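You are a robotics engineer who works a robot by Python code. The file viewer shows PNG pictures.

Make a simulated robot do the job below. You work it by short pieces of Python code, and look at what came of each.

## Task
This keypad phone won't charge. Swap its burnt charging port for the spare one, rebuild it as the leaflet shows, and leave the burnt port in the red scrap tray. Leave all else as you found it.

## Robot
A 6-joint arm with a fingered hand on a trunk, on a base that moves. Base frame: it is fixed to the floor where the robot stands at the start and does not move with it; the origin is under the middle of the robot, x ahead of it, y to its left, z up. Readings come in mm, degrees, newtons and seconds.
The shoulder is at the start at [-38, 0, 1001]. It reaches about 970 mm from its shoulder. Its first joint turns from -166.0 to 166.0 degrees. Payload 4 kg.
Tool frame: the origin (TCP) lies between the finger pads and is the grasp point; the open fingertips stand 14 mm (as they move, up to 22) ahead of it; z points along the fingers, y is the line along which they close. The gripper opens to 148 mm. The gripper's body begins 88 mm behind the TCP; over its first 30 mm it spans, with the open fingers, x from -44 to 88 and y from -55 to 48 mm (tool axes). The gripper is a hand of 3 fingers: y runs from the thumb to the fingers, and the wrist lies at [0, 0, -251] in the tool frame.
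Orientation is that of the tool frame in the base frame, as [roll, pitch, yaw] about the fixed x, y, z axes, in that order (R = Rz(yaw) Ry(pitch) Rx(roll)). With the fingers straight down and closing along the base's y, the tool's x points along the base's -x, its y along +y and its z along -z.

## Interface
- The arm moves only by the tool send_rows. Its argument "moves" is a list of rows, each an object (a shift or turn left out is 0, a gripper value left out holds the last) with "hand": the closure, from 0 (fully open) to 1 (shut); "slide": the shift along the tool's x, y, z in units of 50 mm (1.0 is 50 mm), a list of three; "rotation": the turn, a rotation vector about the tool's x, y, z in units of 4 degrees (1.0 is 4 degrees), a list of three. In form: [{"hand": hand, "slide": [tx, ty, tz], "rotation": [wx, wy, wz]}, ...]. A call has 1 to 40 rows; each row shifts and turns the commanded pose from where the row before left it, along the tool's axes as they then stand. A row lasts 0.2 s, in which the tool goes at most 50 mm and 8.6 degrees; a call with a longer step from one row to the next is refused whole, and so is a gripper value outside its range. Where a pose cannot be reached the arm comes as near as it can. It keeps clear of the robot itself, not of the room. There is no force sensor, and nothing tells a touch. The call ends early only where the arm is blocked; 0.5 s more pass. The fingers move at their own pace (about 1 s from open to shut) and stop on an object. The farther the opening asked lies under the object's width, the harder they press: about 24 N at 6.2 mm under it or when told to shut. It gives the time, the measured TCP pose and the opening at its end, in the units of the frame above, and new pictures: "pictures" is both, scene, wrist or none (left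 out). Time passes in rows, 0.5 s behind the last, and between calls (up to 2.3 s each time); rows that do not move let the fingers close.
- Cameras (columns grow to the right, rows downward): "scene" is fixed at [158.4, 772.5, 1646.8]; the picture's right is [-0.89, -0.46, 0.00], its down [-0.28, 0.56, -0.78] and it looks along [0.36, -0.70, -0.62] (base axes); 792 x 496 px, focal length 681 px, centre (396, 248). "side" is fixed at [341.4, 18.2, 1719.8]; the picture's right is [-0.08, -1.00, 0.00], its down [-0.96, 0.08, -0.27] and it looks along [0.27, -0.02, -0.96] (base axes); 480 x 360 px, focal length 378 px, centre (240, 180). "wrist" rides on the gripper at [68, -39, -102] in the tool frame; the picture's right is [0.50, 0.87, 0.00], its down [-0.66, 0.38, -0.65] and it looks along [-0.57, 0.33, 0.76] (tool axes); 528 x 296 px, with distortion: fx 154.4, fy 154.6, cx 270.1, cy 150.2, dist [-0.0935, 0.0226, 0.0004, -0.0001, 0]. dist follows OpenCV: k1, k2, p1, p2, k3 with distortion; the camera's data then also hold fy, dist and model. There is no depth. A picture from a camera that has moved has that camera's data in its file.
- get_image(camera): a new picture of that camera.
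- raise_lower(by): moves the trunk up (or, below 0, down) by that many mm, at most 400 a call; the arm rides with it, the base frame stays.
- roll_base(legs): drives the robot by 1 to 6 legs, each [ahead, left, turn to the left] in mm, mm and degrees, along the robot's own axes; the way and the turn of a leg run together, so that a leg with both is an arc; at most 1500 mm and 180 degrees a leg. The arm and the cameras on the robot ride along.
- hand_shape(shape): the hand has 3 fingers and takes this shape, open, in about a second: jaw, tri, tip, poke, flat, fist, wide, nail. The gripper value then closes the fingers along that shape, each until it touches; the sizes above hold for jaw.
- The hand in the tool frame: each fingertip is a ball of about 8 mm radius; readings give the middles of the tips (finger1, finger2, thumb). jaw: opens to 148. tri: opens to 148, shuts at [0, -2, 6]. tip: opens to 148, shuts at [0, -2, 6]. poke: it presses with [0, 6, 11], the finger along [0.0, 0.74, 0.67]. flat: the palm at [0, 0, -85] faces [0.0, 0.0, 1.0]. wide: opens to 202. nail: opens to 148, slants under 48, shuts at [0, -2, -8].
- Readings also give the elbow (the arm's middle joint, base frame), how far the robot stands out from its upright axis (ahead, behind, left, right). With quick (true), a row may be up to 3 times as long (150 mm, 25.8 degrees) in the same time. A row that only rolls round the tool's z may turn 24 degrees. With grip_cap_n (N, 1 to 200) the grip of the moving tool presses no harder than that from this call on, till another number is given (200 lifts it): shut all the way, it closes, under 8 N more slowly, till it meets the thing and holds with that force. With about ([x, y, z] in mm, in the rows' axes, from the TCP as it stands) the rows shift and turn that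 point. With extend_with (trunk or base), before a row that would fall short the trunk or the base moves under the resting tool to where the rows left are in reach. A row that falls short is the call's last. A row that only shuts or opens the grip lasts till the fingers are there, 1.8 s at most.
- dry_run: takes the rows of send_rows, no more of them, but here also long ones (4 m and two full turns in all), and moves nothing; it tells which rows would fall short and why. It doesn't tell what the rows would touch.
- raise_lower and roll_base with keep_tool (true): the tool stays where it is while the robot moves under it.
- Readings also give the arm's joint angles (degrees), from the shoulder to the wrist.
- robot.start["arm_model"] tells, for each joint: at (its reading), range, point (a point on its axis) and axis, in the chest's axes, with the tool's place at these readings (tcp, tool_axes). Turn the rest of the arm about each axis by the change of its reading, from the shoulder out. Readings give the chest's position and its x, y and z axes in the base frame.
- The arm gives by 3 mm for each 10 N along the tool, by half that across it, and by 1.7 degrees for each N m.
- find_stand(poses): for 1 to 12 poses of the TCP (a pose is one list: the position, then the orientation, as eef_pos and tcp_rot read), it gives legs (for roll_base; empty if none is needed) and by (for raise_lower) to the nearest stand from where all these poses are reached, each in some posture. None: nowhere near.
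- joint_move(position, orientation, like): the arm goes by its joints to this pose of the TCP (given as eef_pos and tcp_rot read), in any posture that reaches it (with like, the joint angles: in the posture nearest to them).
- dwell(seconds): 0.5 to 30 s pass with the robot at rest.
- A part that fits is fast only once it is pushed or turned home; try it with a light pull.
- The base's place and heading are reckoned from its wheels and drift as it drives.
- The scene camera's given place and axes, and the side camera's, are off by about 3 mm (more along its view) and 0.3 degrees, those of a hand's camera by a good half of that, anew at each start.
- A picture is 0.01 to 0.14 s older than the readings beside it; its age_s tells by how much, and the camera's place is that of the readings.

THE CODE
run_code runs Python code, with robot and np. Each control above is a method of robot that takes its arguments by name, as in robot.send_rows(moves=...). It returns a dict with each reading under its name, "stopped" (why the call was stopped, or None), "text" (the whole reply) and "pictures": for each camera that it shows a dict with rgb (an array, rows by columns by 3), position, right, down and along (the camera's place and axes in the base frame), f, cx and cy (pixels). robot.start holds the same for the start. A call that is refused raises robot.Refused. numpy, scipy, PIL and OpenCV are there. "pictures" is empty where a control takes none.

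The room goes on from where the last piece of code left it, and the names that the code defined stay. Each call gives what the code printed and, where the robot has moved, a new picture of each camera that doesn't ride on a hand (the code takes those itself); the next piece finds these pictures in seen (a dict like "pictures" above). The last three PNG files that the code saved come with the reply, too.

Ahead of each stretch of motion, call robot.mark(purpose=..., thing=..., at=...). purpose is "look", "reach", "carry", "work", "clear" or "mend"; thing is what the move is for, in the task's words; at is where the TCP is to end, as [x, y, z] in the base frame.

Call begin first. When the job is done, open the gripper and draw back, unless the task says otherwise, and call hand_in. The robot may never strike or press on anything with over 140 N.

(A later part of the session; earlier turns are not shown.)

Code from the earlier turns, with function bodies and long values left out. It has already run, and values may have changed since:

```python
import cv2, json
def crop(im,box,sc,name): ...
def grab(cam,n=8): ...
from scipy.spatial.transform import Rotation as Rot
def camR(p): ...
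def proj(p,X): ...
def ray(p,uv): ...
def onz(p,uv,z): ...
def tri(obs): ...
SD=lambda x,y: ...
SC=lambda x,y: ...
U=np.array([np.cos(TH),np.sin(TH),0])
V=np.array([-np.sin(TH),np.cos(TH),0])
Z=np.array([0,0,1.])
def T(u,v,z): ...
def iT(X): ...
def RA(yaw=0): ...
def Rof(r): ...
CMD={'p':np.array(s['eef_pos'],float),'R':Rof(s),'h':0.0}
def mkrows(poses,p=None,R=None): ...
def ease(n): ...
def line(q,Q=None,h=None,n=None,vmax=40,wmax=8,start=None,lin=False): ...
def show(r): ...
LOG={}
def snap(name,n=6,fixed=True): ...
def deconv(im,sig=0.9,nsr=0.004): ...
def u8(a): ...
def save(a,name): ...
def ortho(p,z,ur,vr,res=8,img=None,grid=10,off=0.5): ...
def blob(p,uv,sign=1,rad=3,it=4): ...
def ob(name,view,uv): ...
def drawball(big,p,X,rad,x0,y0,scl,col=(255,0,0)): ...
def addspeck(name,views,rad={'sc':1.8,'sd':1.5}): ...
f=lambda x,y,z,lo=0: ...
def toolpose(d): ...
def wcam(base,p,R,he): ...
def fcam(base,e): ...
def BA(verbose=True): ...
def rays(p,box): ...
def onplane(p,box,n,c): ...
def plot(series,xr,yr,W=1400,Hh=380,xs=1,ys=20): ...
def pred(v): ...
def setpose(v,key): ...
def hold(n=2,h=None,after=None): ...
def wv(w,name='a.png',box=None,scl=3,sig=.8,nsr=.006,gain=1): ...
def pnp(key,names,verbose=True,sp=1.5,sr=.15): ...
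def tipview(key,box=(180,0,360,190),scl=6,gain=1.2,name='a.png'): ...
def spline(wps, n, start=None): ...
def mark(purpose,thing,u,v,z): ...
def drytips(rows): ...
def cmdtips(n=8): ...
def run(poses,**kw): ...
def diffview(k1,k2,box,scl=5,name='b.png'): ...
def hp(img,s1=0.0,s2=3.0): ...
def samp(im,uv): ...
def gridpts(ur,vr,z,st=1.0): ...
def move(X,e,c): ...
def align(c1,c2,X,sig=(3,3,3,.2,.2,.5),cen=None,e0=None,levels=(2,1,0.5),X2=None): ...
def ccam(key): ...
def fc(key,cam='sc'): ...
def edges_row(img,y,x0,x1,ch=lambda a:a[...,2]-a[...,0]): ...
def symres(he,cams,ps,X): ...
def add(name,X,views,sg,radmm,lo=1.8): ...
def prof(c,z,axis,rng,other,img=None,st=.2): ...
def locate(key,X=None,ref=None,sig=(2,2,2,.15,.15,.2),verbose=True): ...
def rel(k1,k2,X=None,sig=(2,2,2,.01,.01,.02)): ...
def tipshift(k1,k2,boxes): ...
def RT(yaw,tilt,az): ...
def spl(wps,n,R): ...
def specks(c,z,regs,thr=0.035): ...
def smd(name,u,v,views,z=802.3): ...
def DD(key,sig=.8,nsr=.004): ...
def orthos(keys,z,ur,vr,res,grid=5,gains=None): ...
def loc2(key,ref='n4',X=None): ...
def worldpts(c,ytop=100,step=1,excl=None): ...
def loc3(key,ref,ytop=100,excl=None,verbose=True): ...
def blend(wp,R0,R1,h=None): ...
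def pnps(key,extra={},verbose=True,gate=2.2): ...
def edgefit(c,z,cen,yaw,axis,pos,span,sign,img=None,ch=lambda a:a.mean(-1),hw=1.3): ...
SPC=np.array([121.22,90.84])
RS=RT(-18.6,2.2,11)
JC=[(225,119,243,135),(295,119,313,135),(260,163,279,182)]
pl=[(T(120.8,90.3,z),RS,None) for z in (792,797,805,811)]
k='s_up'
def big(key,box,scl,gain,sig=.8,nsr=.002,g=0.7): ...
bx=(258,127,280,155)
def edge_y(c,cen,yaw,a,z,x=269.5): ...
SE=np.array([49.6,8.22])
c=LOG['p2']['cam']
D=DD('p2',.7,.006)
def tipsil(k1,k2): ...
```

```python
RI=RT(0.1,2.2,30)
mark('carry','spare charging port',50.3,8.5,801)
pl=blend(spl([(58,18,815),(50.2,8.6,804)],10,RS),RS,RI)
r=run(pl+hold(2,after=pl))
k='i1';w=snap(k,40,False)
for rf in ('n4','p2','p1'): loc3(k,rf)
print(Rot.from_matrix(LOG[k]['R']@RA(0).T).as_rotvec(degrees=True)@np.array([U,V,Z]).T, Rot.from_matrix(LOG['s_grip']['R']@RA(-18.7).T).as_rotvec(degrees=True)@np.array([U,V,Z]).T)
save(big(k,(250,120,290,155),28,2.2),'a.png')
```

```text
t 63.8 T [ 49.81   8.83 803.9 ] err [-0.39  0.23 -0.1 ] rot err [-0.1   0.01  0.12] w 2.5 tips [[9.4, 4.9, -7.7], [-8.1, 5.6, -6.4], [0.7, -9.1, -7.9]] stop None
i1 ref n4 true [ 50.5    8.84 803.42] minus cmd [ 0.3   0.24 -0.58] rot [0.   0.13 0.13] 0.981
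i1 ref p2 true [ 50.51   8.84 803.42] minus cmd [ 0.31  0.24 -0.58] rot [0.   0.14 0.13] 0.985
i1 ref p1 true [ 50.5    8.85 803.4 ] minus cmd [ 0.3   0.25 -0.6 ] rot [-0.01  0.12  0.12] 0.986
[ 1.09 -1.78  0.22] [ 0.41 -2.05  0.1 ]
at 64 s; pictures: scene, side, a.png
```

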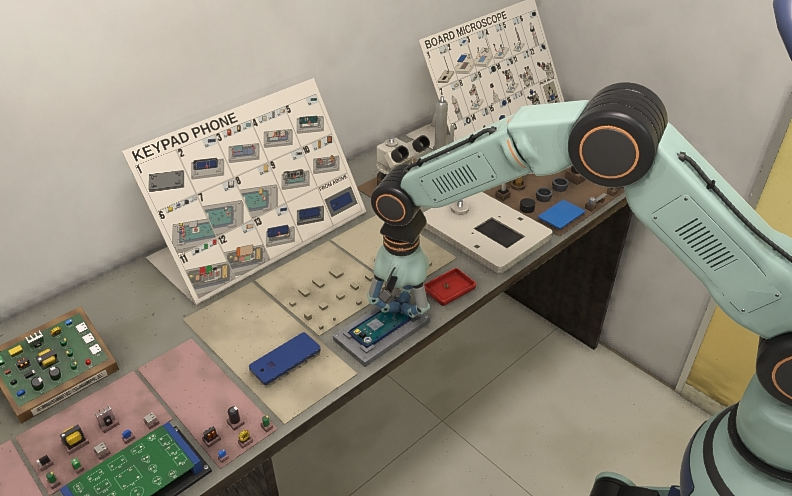

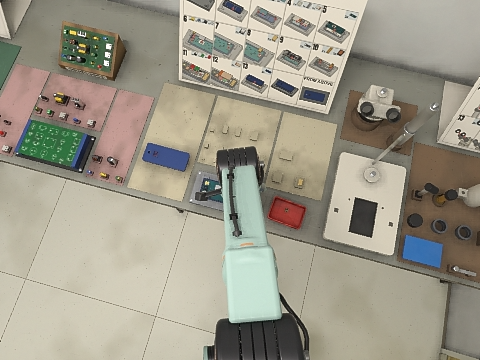

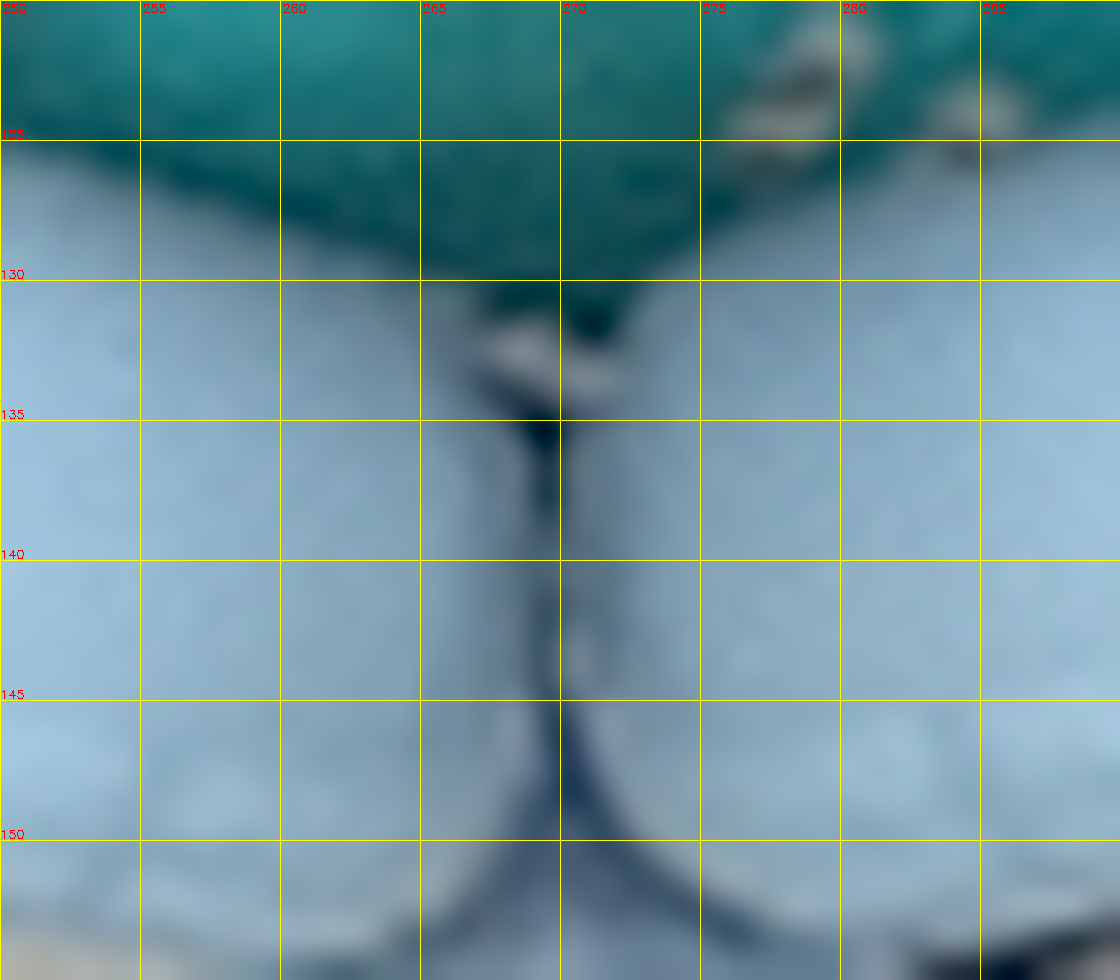

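```python
LOG['i1']['w']=w=grab('wrist',80);LOG['i1']['cam']['avg']=w['avg']
print(tipshift('s_up','i1',JC),tipsil('s_up','i1')[:3])
bx=(255,125,285,160)
save(np.hstack([big(k_,bx,17,2) for k_ in ('p_up','s_up','i1')]),'a.png')
p=grab('scene',10);crop(p['rgb'],(350,245,480,345),10,'c.png');wv(w,'b.png')
print(np.round(deconv(w['avg'],.8,.002)[131:141,267:272]).astype(int).tolist())
```

```text
[array([0.28, 0.38]), array([0.01, 0.01]), array([ 0.37, -0.22])] [[0.98, -0.1, 0.2], [0.96, 1.8, 1.9], [0.97, 0.9, 1.6]]
[[[13, 22, 27], [15, 24, 28], [13, 24, 26], [2, 13, 15], [-4, 9, 12]], [[28, 36, 42], [39, 45, 50], [36, 42, 47], [21, 28, 32], [15, 24, 29]], [[15, 23, 30], [22, 27, 34], [30, 36, 42], [36, 42, 48], [36, 45, 50]], [[17, 27, 33], [6, 14, 20], [8, 15, 20], [21, 28, 35], [26, 36, 43]], [[27, 37, 45], [12, 21, 27], [-5, 2, 8], [15, 23, 30], [24, 35, 43]], [[27, 39, 47], [24, 34, 41], [6, 14, 20], [23, 32, 39], [28, 40, 48]], [[29, 41, 50], [26, 35, 43], [6, 15, 21], [20, 30, 37], [28, 40, 48]], [[31, 43, 52], [24, 35, 43], [13, 22, 29], [22, 32, 39], [28, 40, 48]], [[30, 41, 51], [23, 33, 42], [19, 28, 36], [23, 34, 42], [25, 38, 46]], [[29, 41, 51], [25, 36, 44], [20, 30, 37], [23, 34, 41], [25, 37, 45]]]
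at 64 s; pictures: a.png, c.png, b.png
```

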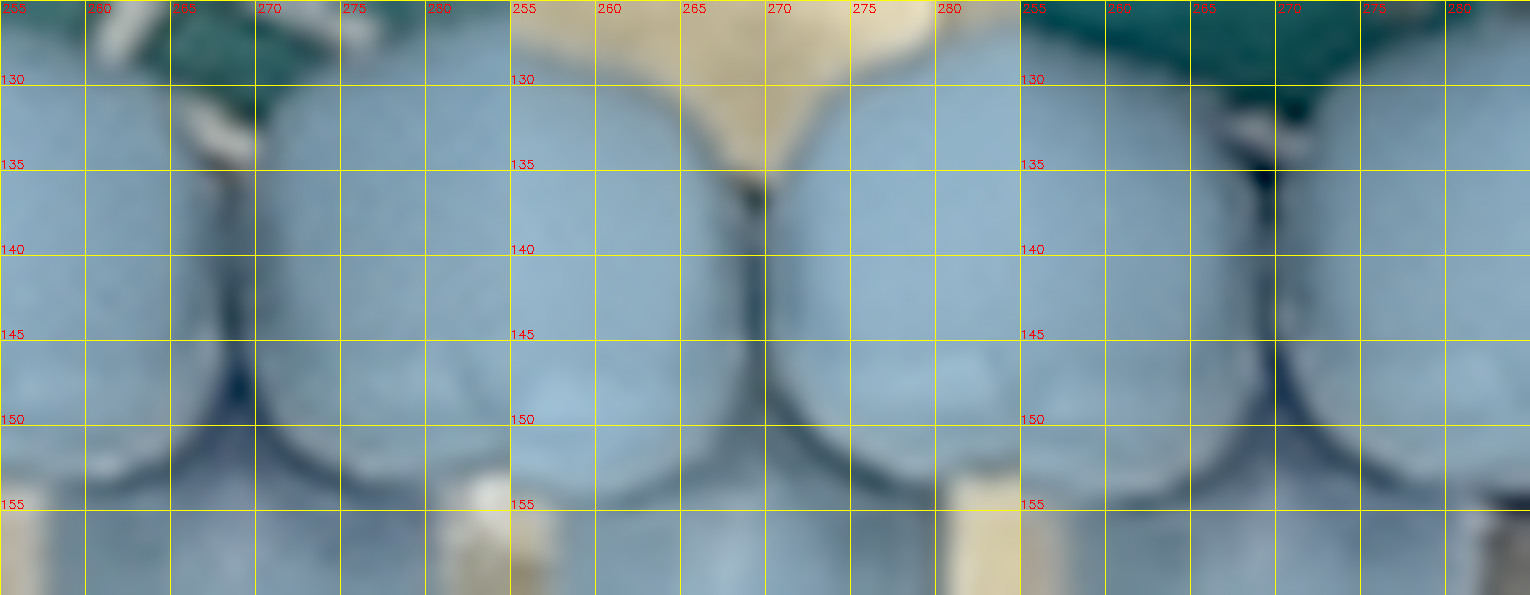

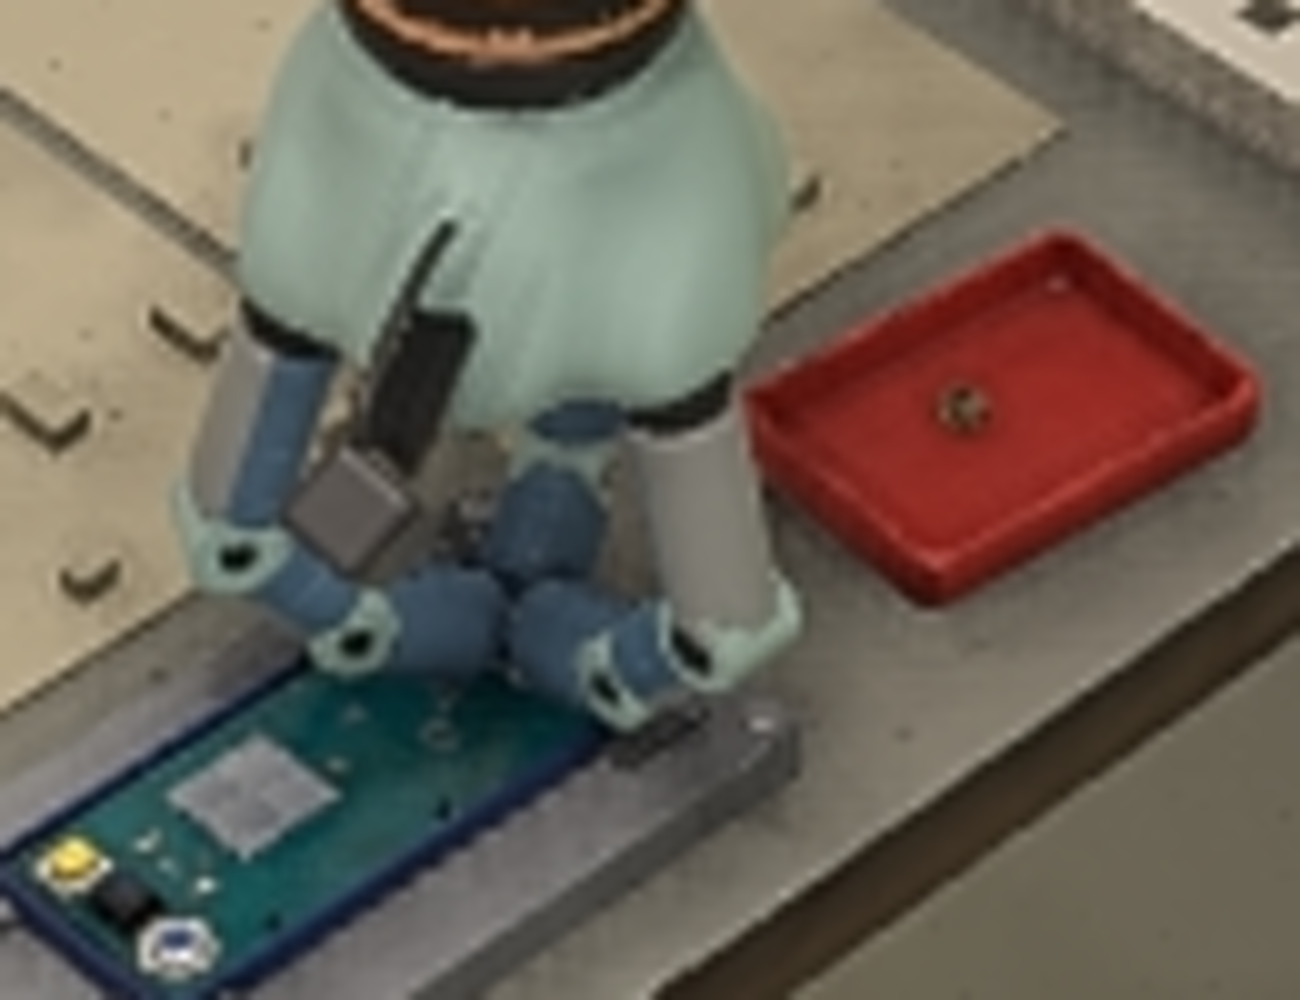

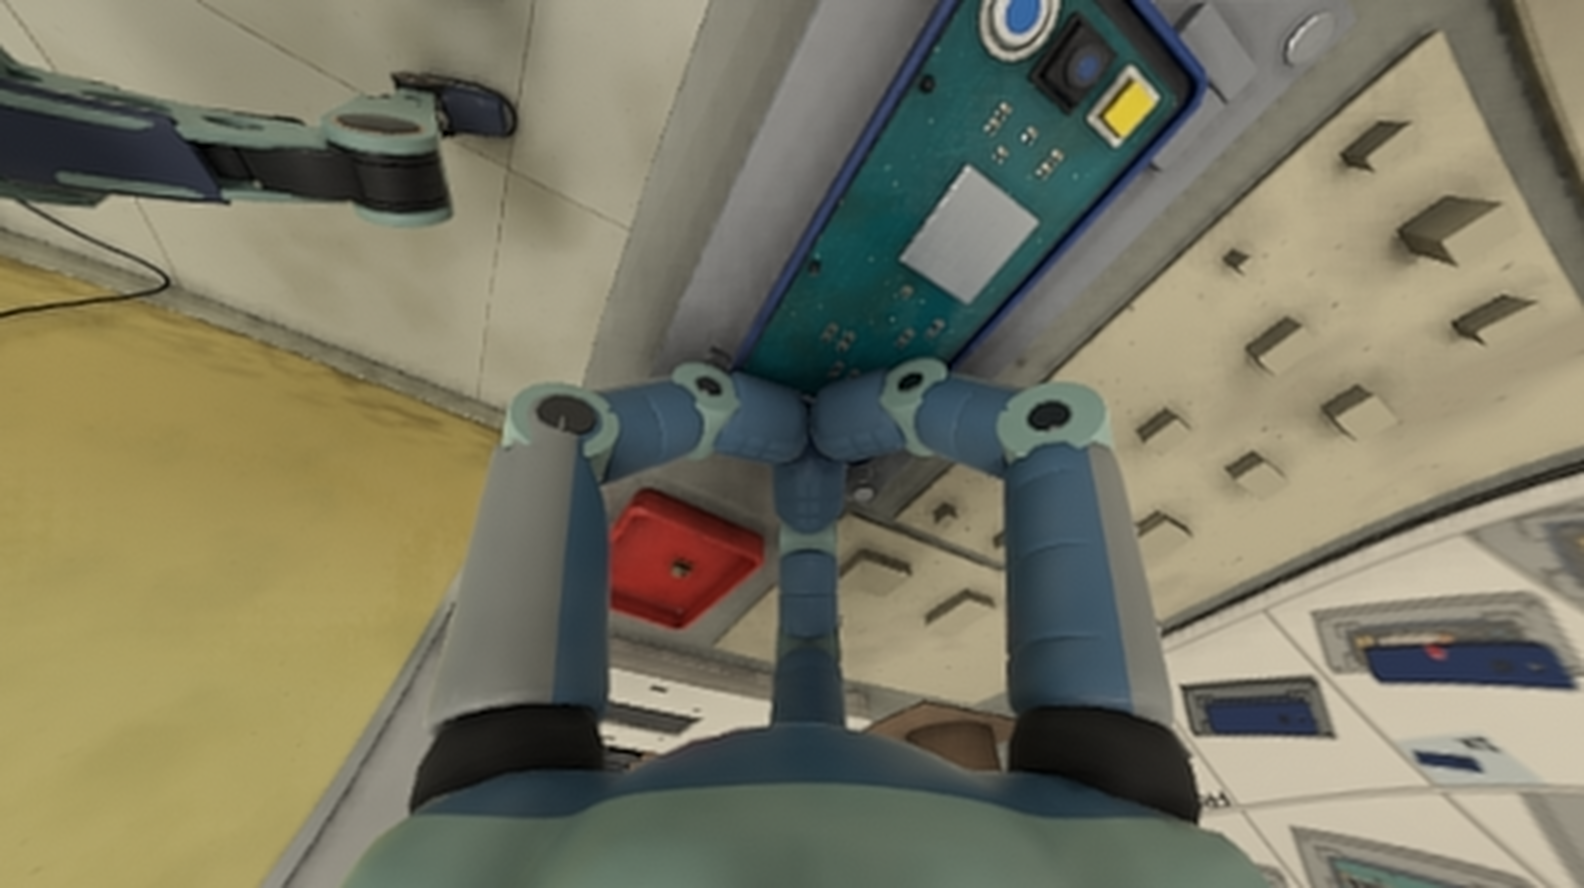

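```python
pl=line(T(50.4,7.75,803.4),RI,n=2)
r=run(pl+hold(1,after=pl))
k='i2';w=snap(k,24,False);loc3(k,'i1');print(tipshift('i1',k,JC))
save(np.hstack([big(k_,bx,17,2) for k_ in ('i1','i2')]),'a.png')
```

```text
t 64.5 T [ 49.87   8.96 804.  ] err [-0.53  1.21  0.6 ] rot err [-0.1   0.01  0.12] w 2.5 tips [[9.4, 4.9, -7.7], [-8.1, 5.6, -6.4], [0.7, -9.1, -7.9]] stop None
i2 ref i1 true [ 50.64   8.98 803.62] minus cmd [0.24 1.23 0.22] rot [0.   0.13 0.06] 0.994
[array([ 0.01, -0.01]), array([ 0., -0.]), array([ 0., -0.])]
at 65 s; pictures: scene, side, a.png
```

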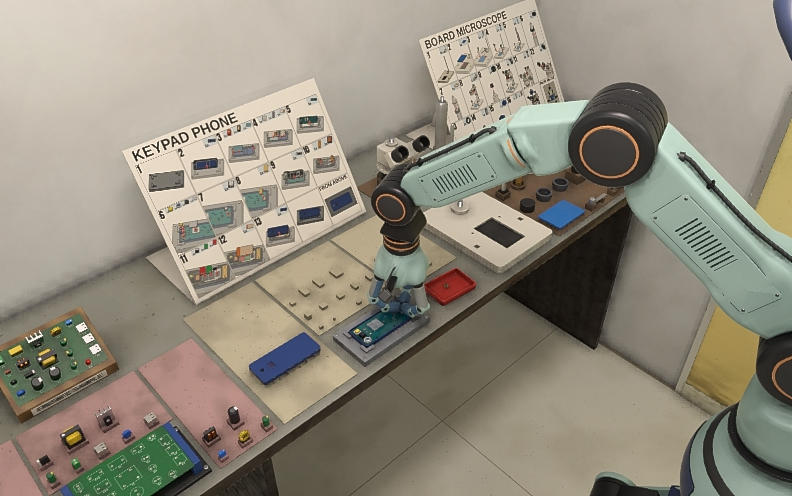

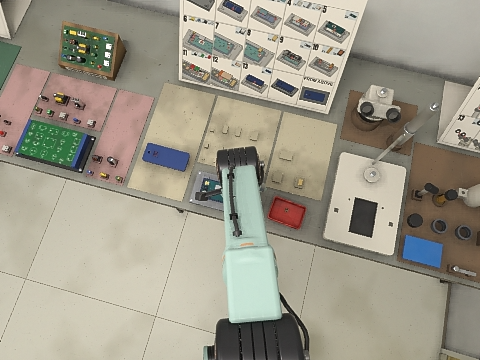

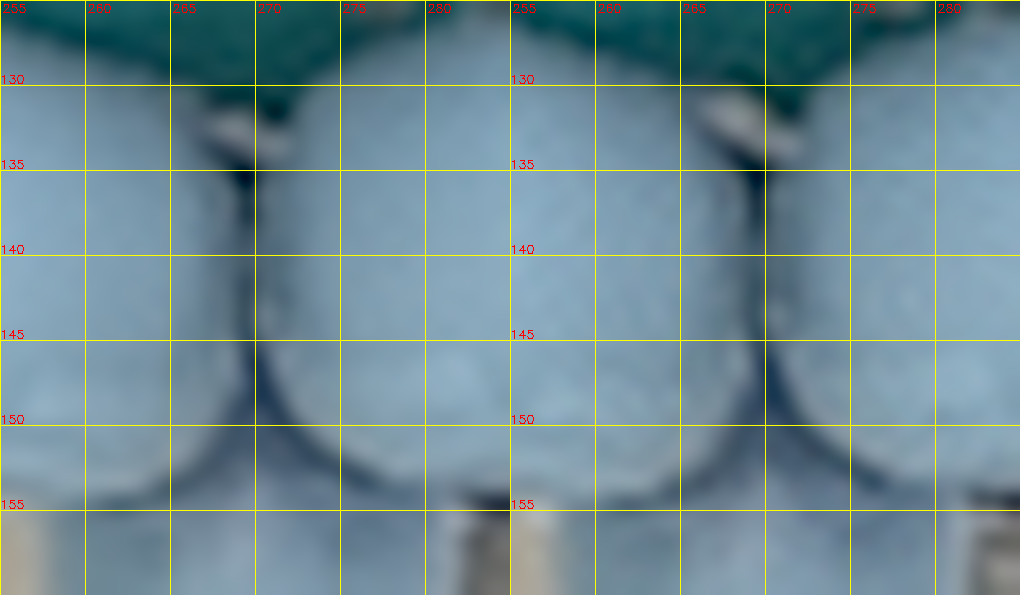

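```python
r=run(hold(2))
k='i3';w=snap(k,16,False);loc3(k,'i1');print(tipshift('i1',k,JC),r['joint angles'],LOG['i2']['r']['joint angles'],LOG['i1']['r']['joint angles'])
```

```text
t 65.0 T [ 49.87   8.96 804.  ] err [-0.53  1.21  0.6 ] rot err [-0.1   0.01  0.12] w 2.5 tips [[9.4, 4.9, -7.7], [-8.1, 5.6, -6.4], [0.7, -9.1, -7.9]] stop None
i3 ref i1 true [ 50.62   8.96 803.61] minus cmd [0.22 1.21 0.21] rot [-0.    0.13  0.06] 0.994
[array([ 0.01, -0.01]), array([ 0., -0.]), array([ 0.02, -0.  ])] [0.0, 34.1, 0.0, 82.2, -2.7, 52.0, 21.0] [0.0, 34.1, 0.0, 82.2, -2.7, 52.0, 21.0] [0.0, 34.1, 0.0, 82.2, -2.7, 51.9, 20.9]
at 65 s; pictures: scene, side
```

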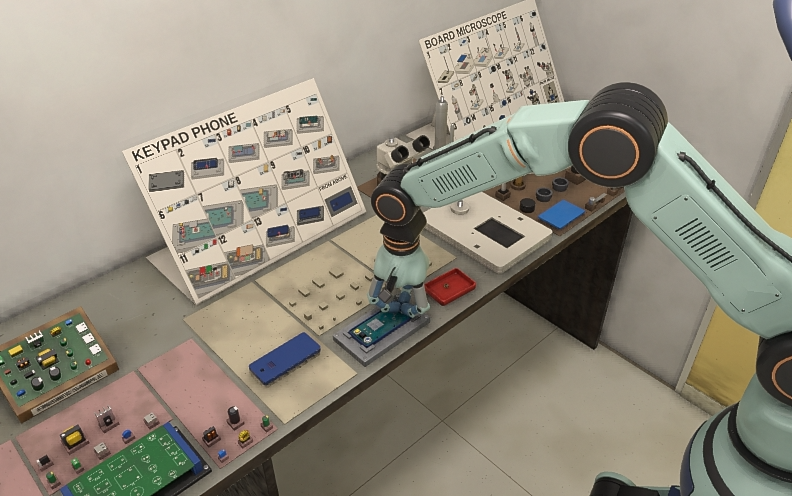

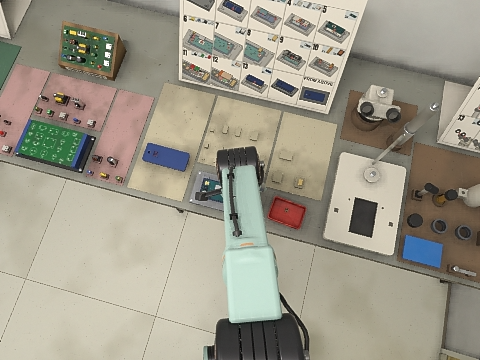

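```python
def step(du,dv,dz,key,ref='i1',n=2,frames=16,tips=True):
    q=iT(CMD['p'])+[du,dv,dz];pl=line(T(*q),n=n);run(pl+hold(1,after=pl));snap(key,frames,False);loc3(key,ref)
    if tips: print('   cmd',q,'tips',tipshift(ref,key,JC))
    return iT(LOG[key]['p'])
q=step(0,-.9,-.4,'i4')
```

```text
t 65.7 T [ 50.75   7.68 802.7 ] err [ 0.35  0.83 -0.3 ] rot err [-0.1   0.01  0.12] w 2.5 tips [[9.4, 4.9, -7.7], [-8.1, 5.6, -6.4], [0.7, -9.1, -7.9]] stop None
i4 ref i1 true [ 50.86   7.78 802.92] minus cmd [ 0.46  0.93 -0.08] rot [-0.02  0.17  0.06] 0.99
   cmd [ 50.4    6.85 803.  ] tips [array([ 0.01, -0.  ]), array([0.  , 0.01]), array([ 0.  , -0.03])]
at 66 s; pictures: scene, side
```

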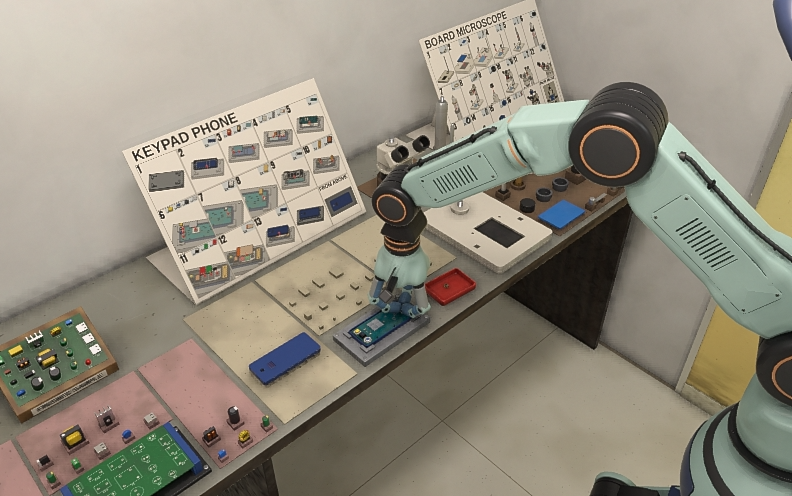

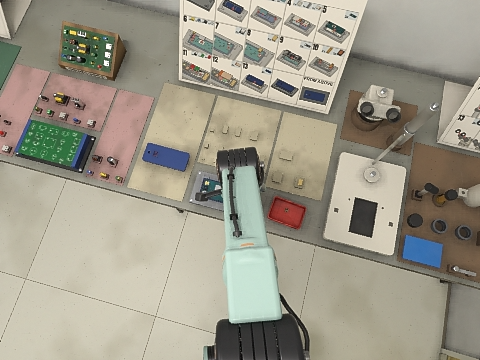

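```python
mark('work','spare charging port',50.3,7.5,800)
q=step(-.15,.6,-2.2,'i5',n=3,frames=30)
save(np.hstack([big(k_,bx,17,2) for k_ in ('i4','i5','p_grip')]),'a.png')
```

```text
t 66.6 T [ 49.86   7.79 801.9 ] err [-0.39  0.34  1.1 ] rot err [0.   0.01 0.12] w 2.7 tips [[9.4, 4.9, -7.7], [-8.1, 5.6, -6.4], [-0.6, -8.8, -8.9]] stop None
i5 ref i1 true [ 50.73   7.6  801.46] minus cmd [0.48 0.15 0.66] rot [0.01 0.17 0.05] 0.988
   cmd [ 50.25   7.45 800.8 ] tips [array([0.03, 0.03]), array([0.07, 0.07]), array([-0.04,  0.07])]
at 67 s; pictures: scene, side, a.png
```

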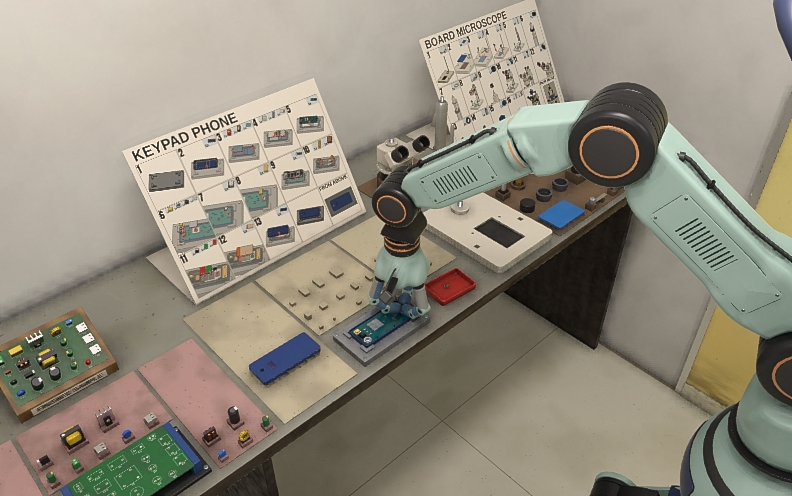

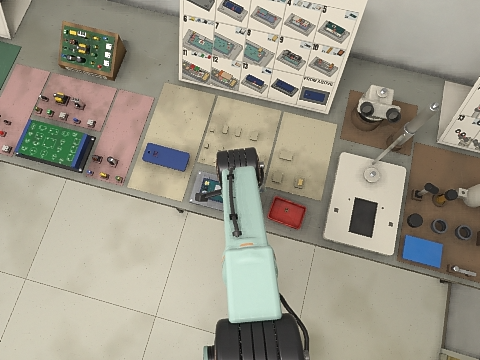

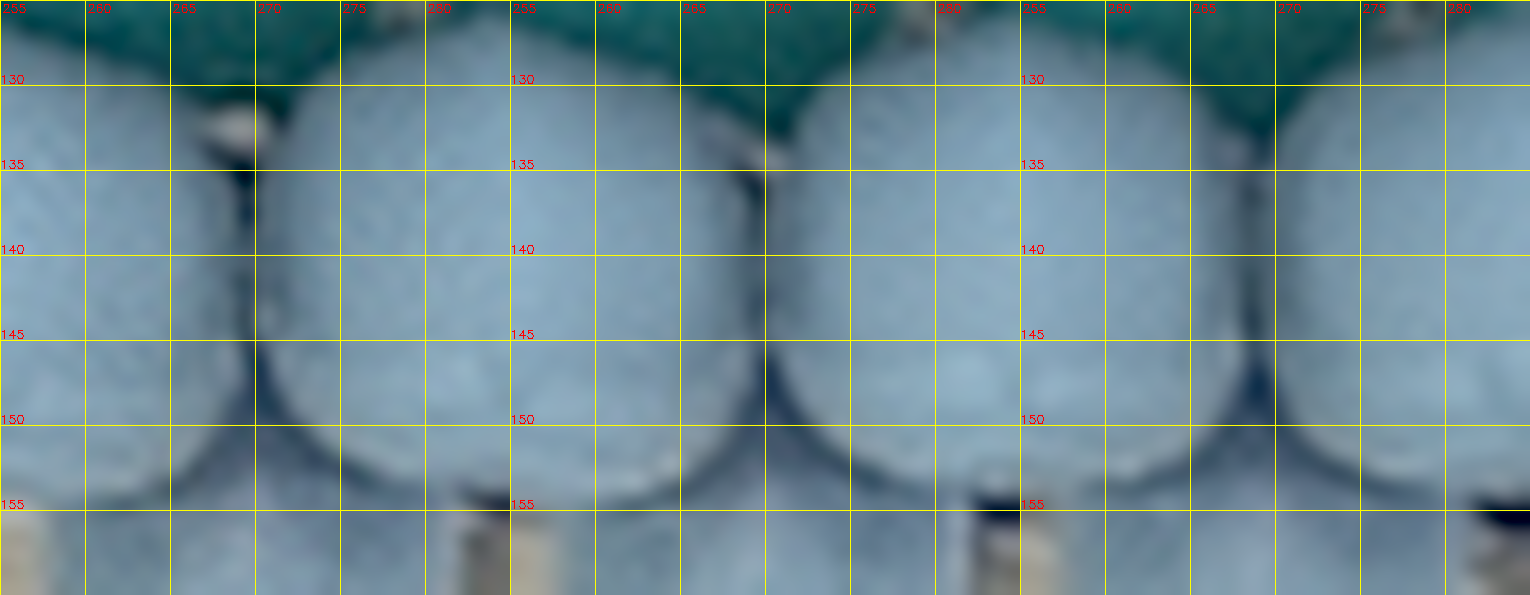

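```python
q=step(0,.2,-2.6,'i6',n=3,frames=20)
save(np.hstack([big(k_,bx,17,2) for k_ in ('i5','i6')]),'a.png')
```

```text
t 67.5 T [ 49.18   6.7  801.  ] err [-1.07 -0.95  2.8 ] rot err [0.   0.01 0.12] w 3.0 tips [[9.4, 4.9, -7.7], [-8.7, 4.8, -8.0], [-0.6, -8.8, -8.9]] stop None
i6 ref i1 true [ 50.78   7.6  800.74] minus cmd [ 0.53 -0.05  2.54] rot [0.09 0.18 0.04] 0.988
   cmd [ 50.25   7.65 798.2 ] tips [array([0.1 , 0.22]), array([0.4 , 0.03]), array([0.11, 0.53])]
at 68 s; pictures: scene, side, a.png
```

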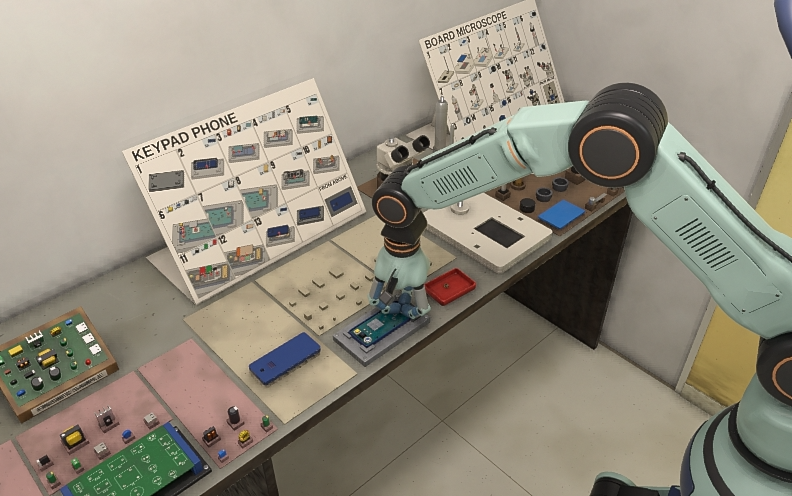

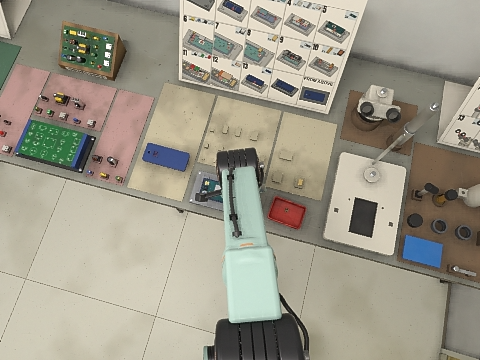

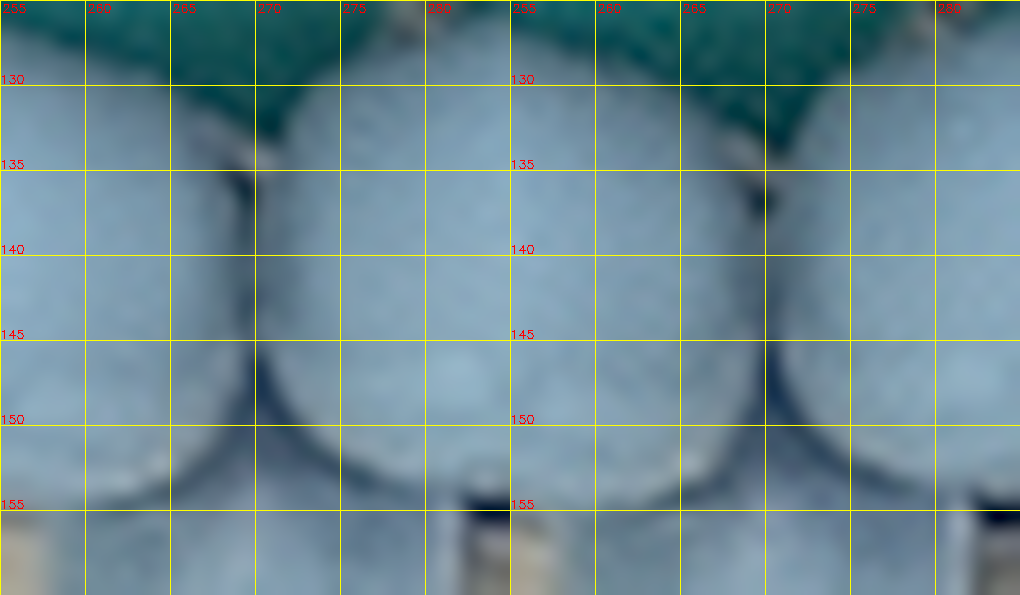

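```python
q=iT(CMD['p'])
pl=line(T(q[0],q[1],801.4),n=2);pl+=hold(1,0.87,after=pl)
r=run(pl+hold(2,after=pl))
k='i7';w=snap(k,60,False);c=loc3(k,'p2');D=DD(k,.7,.006)
print('shell back',edgefit(c,804.7,SE,0,'a',-2.0,(-2,3),1,D),'front',edgefit(c,804.6,SE,0,'a',4.0,(-2.5,3),-1,D),'seat in back',edgefit(c,802.4,SE,0,'a',-4.2,(-3.5,3.5),-1,D),'in near',edgefit(c,802.4,SE,0,'b',-5,(-3,2),-1,D))
c2=LOG['s2']['cam'];D2=DD('s2',.7,.006)
print('s2 shell back',edgefit(c2,794.3,SPC,-18.7,'a',-2.0,(-2,3),1,D2))
def orthoR(key,cen,yaw,z,half,res,gain):
    c=LOG[key]['cam'];ea=np.cos(np.radians(yaw))*U+np.sin(np.radians(yaw))*V;eb=np.cross(Z,ea)
    t=np.arange(-half,half,1/res)+.5/res;aa,bb=np.meshgrid(t,-t);X=T(cen[0],cen[1],z)+aa[...,None]*ea+bb[...,None]*eb;q=(proj(c,X)-.5).astype(np.float32)
    o=u8(255*np.clip(cv2.remap(DD(key,.8,.003),q[...,0],q[...,1],cv2.INTER_LANCZOS4)*gain/255,0,1)**.8)
    for g_ in range(-int(half)+1,int(half)):
        for h_ in range(-int(half)+1,int(half)):
            if g_%2==0 and h_%2==0: cv2.circle(o,(int((g_+half)*res),int((half-h_)*res)),2 if (g_ or h_) else 4,(255,255,0),-1)
    return o
save(np.hstack([orthoR('s2',SPC,-18.7,794.5,9,29,1.7),orthoR('i7',SE,0,804.9,9,29,2.4),orthoR('p2',SE,0,804.9,9,29,2.2)]),'a.png')
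save(big(k,(250,125,290,157),28,2.2),'b.png')
```

```text
t 69.2 T [ 49.22   6.61 801.4 ] err [-1.03 -1.04  0.  ] rot err [-0.1   0.01  0.12] w 19.4 tips [[14.6, 8.7, -8.6], [-14.9, 9.1, -7.5], [0.5, -18.4, -8.1]] stop None
i7 ref p2 true [ 50.85   7.47 801.24] minus cmd [ 0.6  -0.18 -0.16] rot [-0.01  0.18  0.06] 0.988
shell back (np.float64(-2.51), np.float64(5.1)) front (np.float64(4.34), np.float64(2.7)) seat in back (np.float64(-4.26), np.float64(1.1)) in near (np.float64(-5.3), np.float64(0.4))
s2 shell back (np.float64(-1.86), np.float64(-20.5))
at 69 s; pictures: scene, side, a.png, b.png
```

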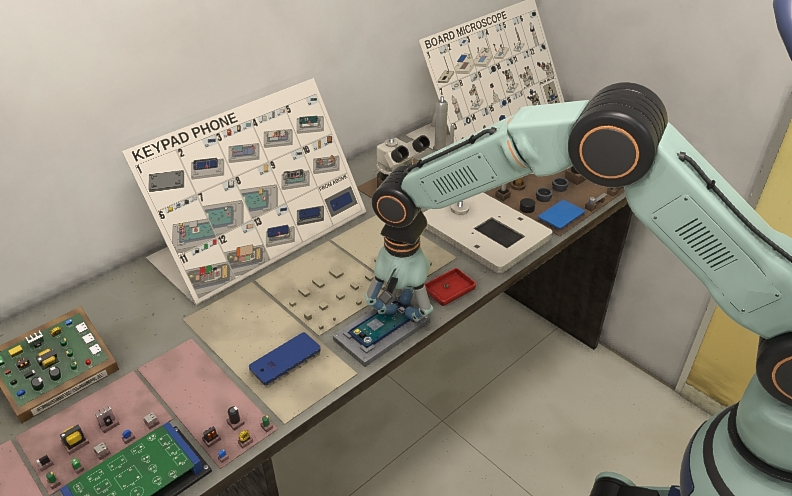

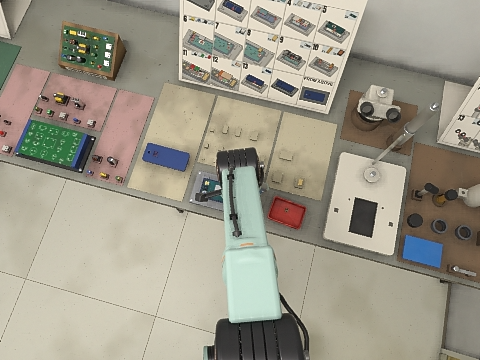

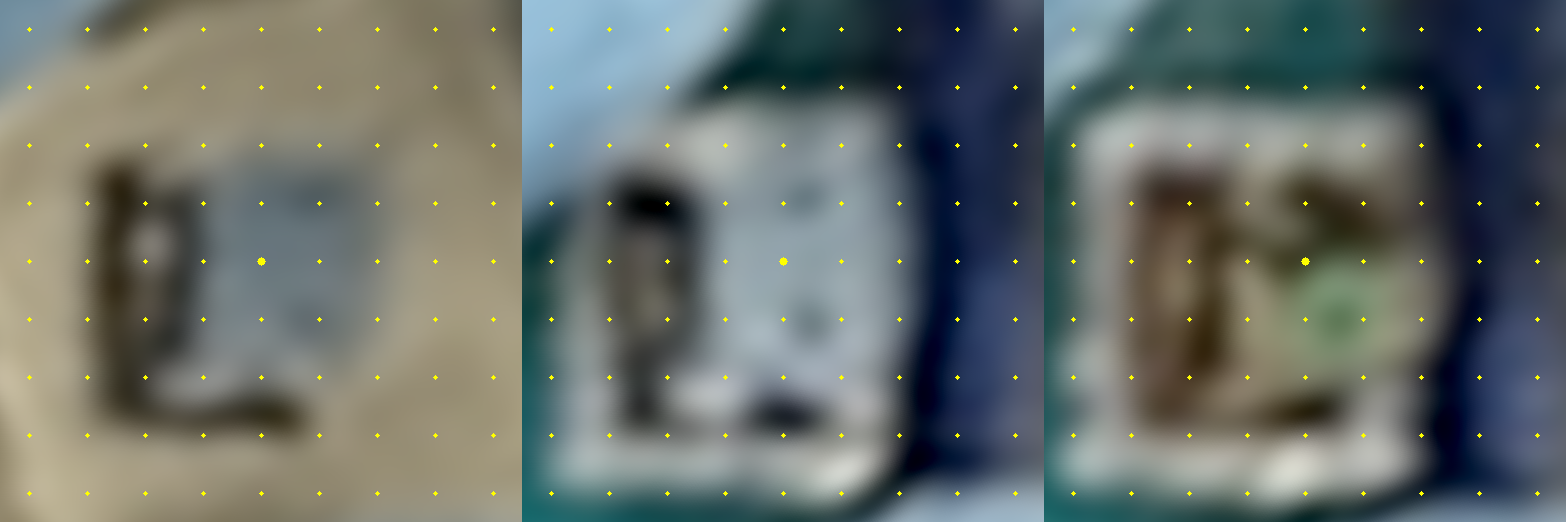

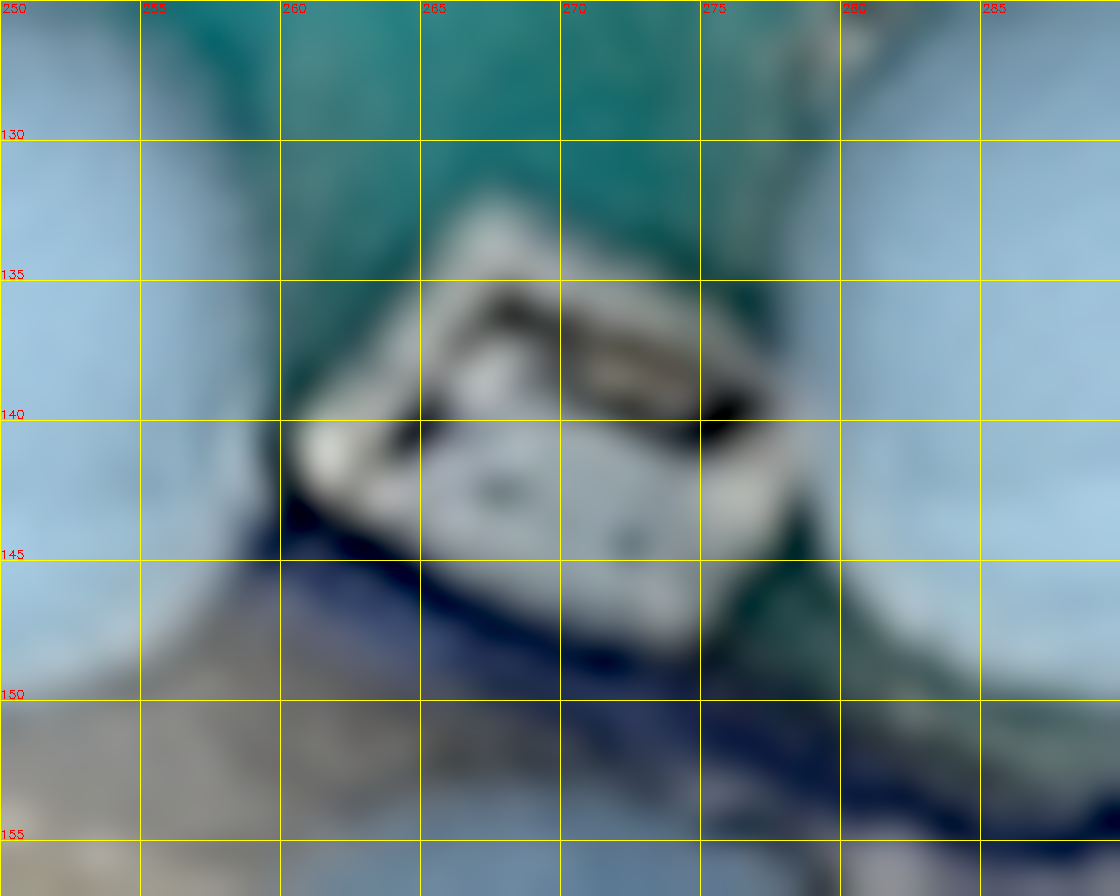

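```python
mark('work','spare charging port',49.1,8.5,802.6)
pl=line(T(49.1,8.5,801.2),n=2);pl+=hold(1,1.0,after=pl)
r=run(pl+hold(2,after=pl),grip_cap_n=2)
k='t0';w=snap(k,20,False);loc3(k,'p2')
q=step(0,0,1.4,'t1',ref='t0',n=2,frames=20)
save(np.hstack([big(k_,bx,17,2) for k_ in ('t0','t1','p_grip')]),'a.png')
```

```text
t 70.9 T [ 49.72   8.48 802.3 ] err [ 0.62 -0.02  1.1 ] rot err [-0.1   0.01  0.12] w 1.4 tips [[8.1, 4.1, -6.9], [-8.3, 5.5, -8.3], [-0.1, -10.1, -7.0]] stop None
t0 ref p2 true [ 49.8    8.57 801.46] minus cmd [0.7  0.07 0.26] rot [0.01 0.19 0.05] 0.99
t 71.7 T [ 48.92   8.94 802.3 ] err [-0.18  0.44 -0.3 ] rot err [-0.1   0.01  0.12] w 1.4 tips [[8.1, 4.1, -6.9], [-8.3, 5.5, -8.3], [-0.1, -10.1, -7.0]] stop None
t1 ref t0 true [ 49.8    8.55 801.93] minus cmd [ 0.7   0.05 -0.67] rot [-0.01  0.18  0.05] 0.995
   cmd [ 49.1   8.5 802.6] tips [array([-0.01, -0.01]), array([-0.01, -0.02]), array([-0.  , -0.01])]
at 72 s; pictures: scene, side, a.png
```

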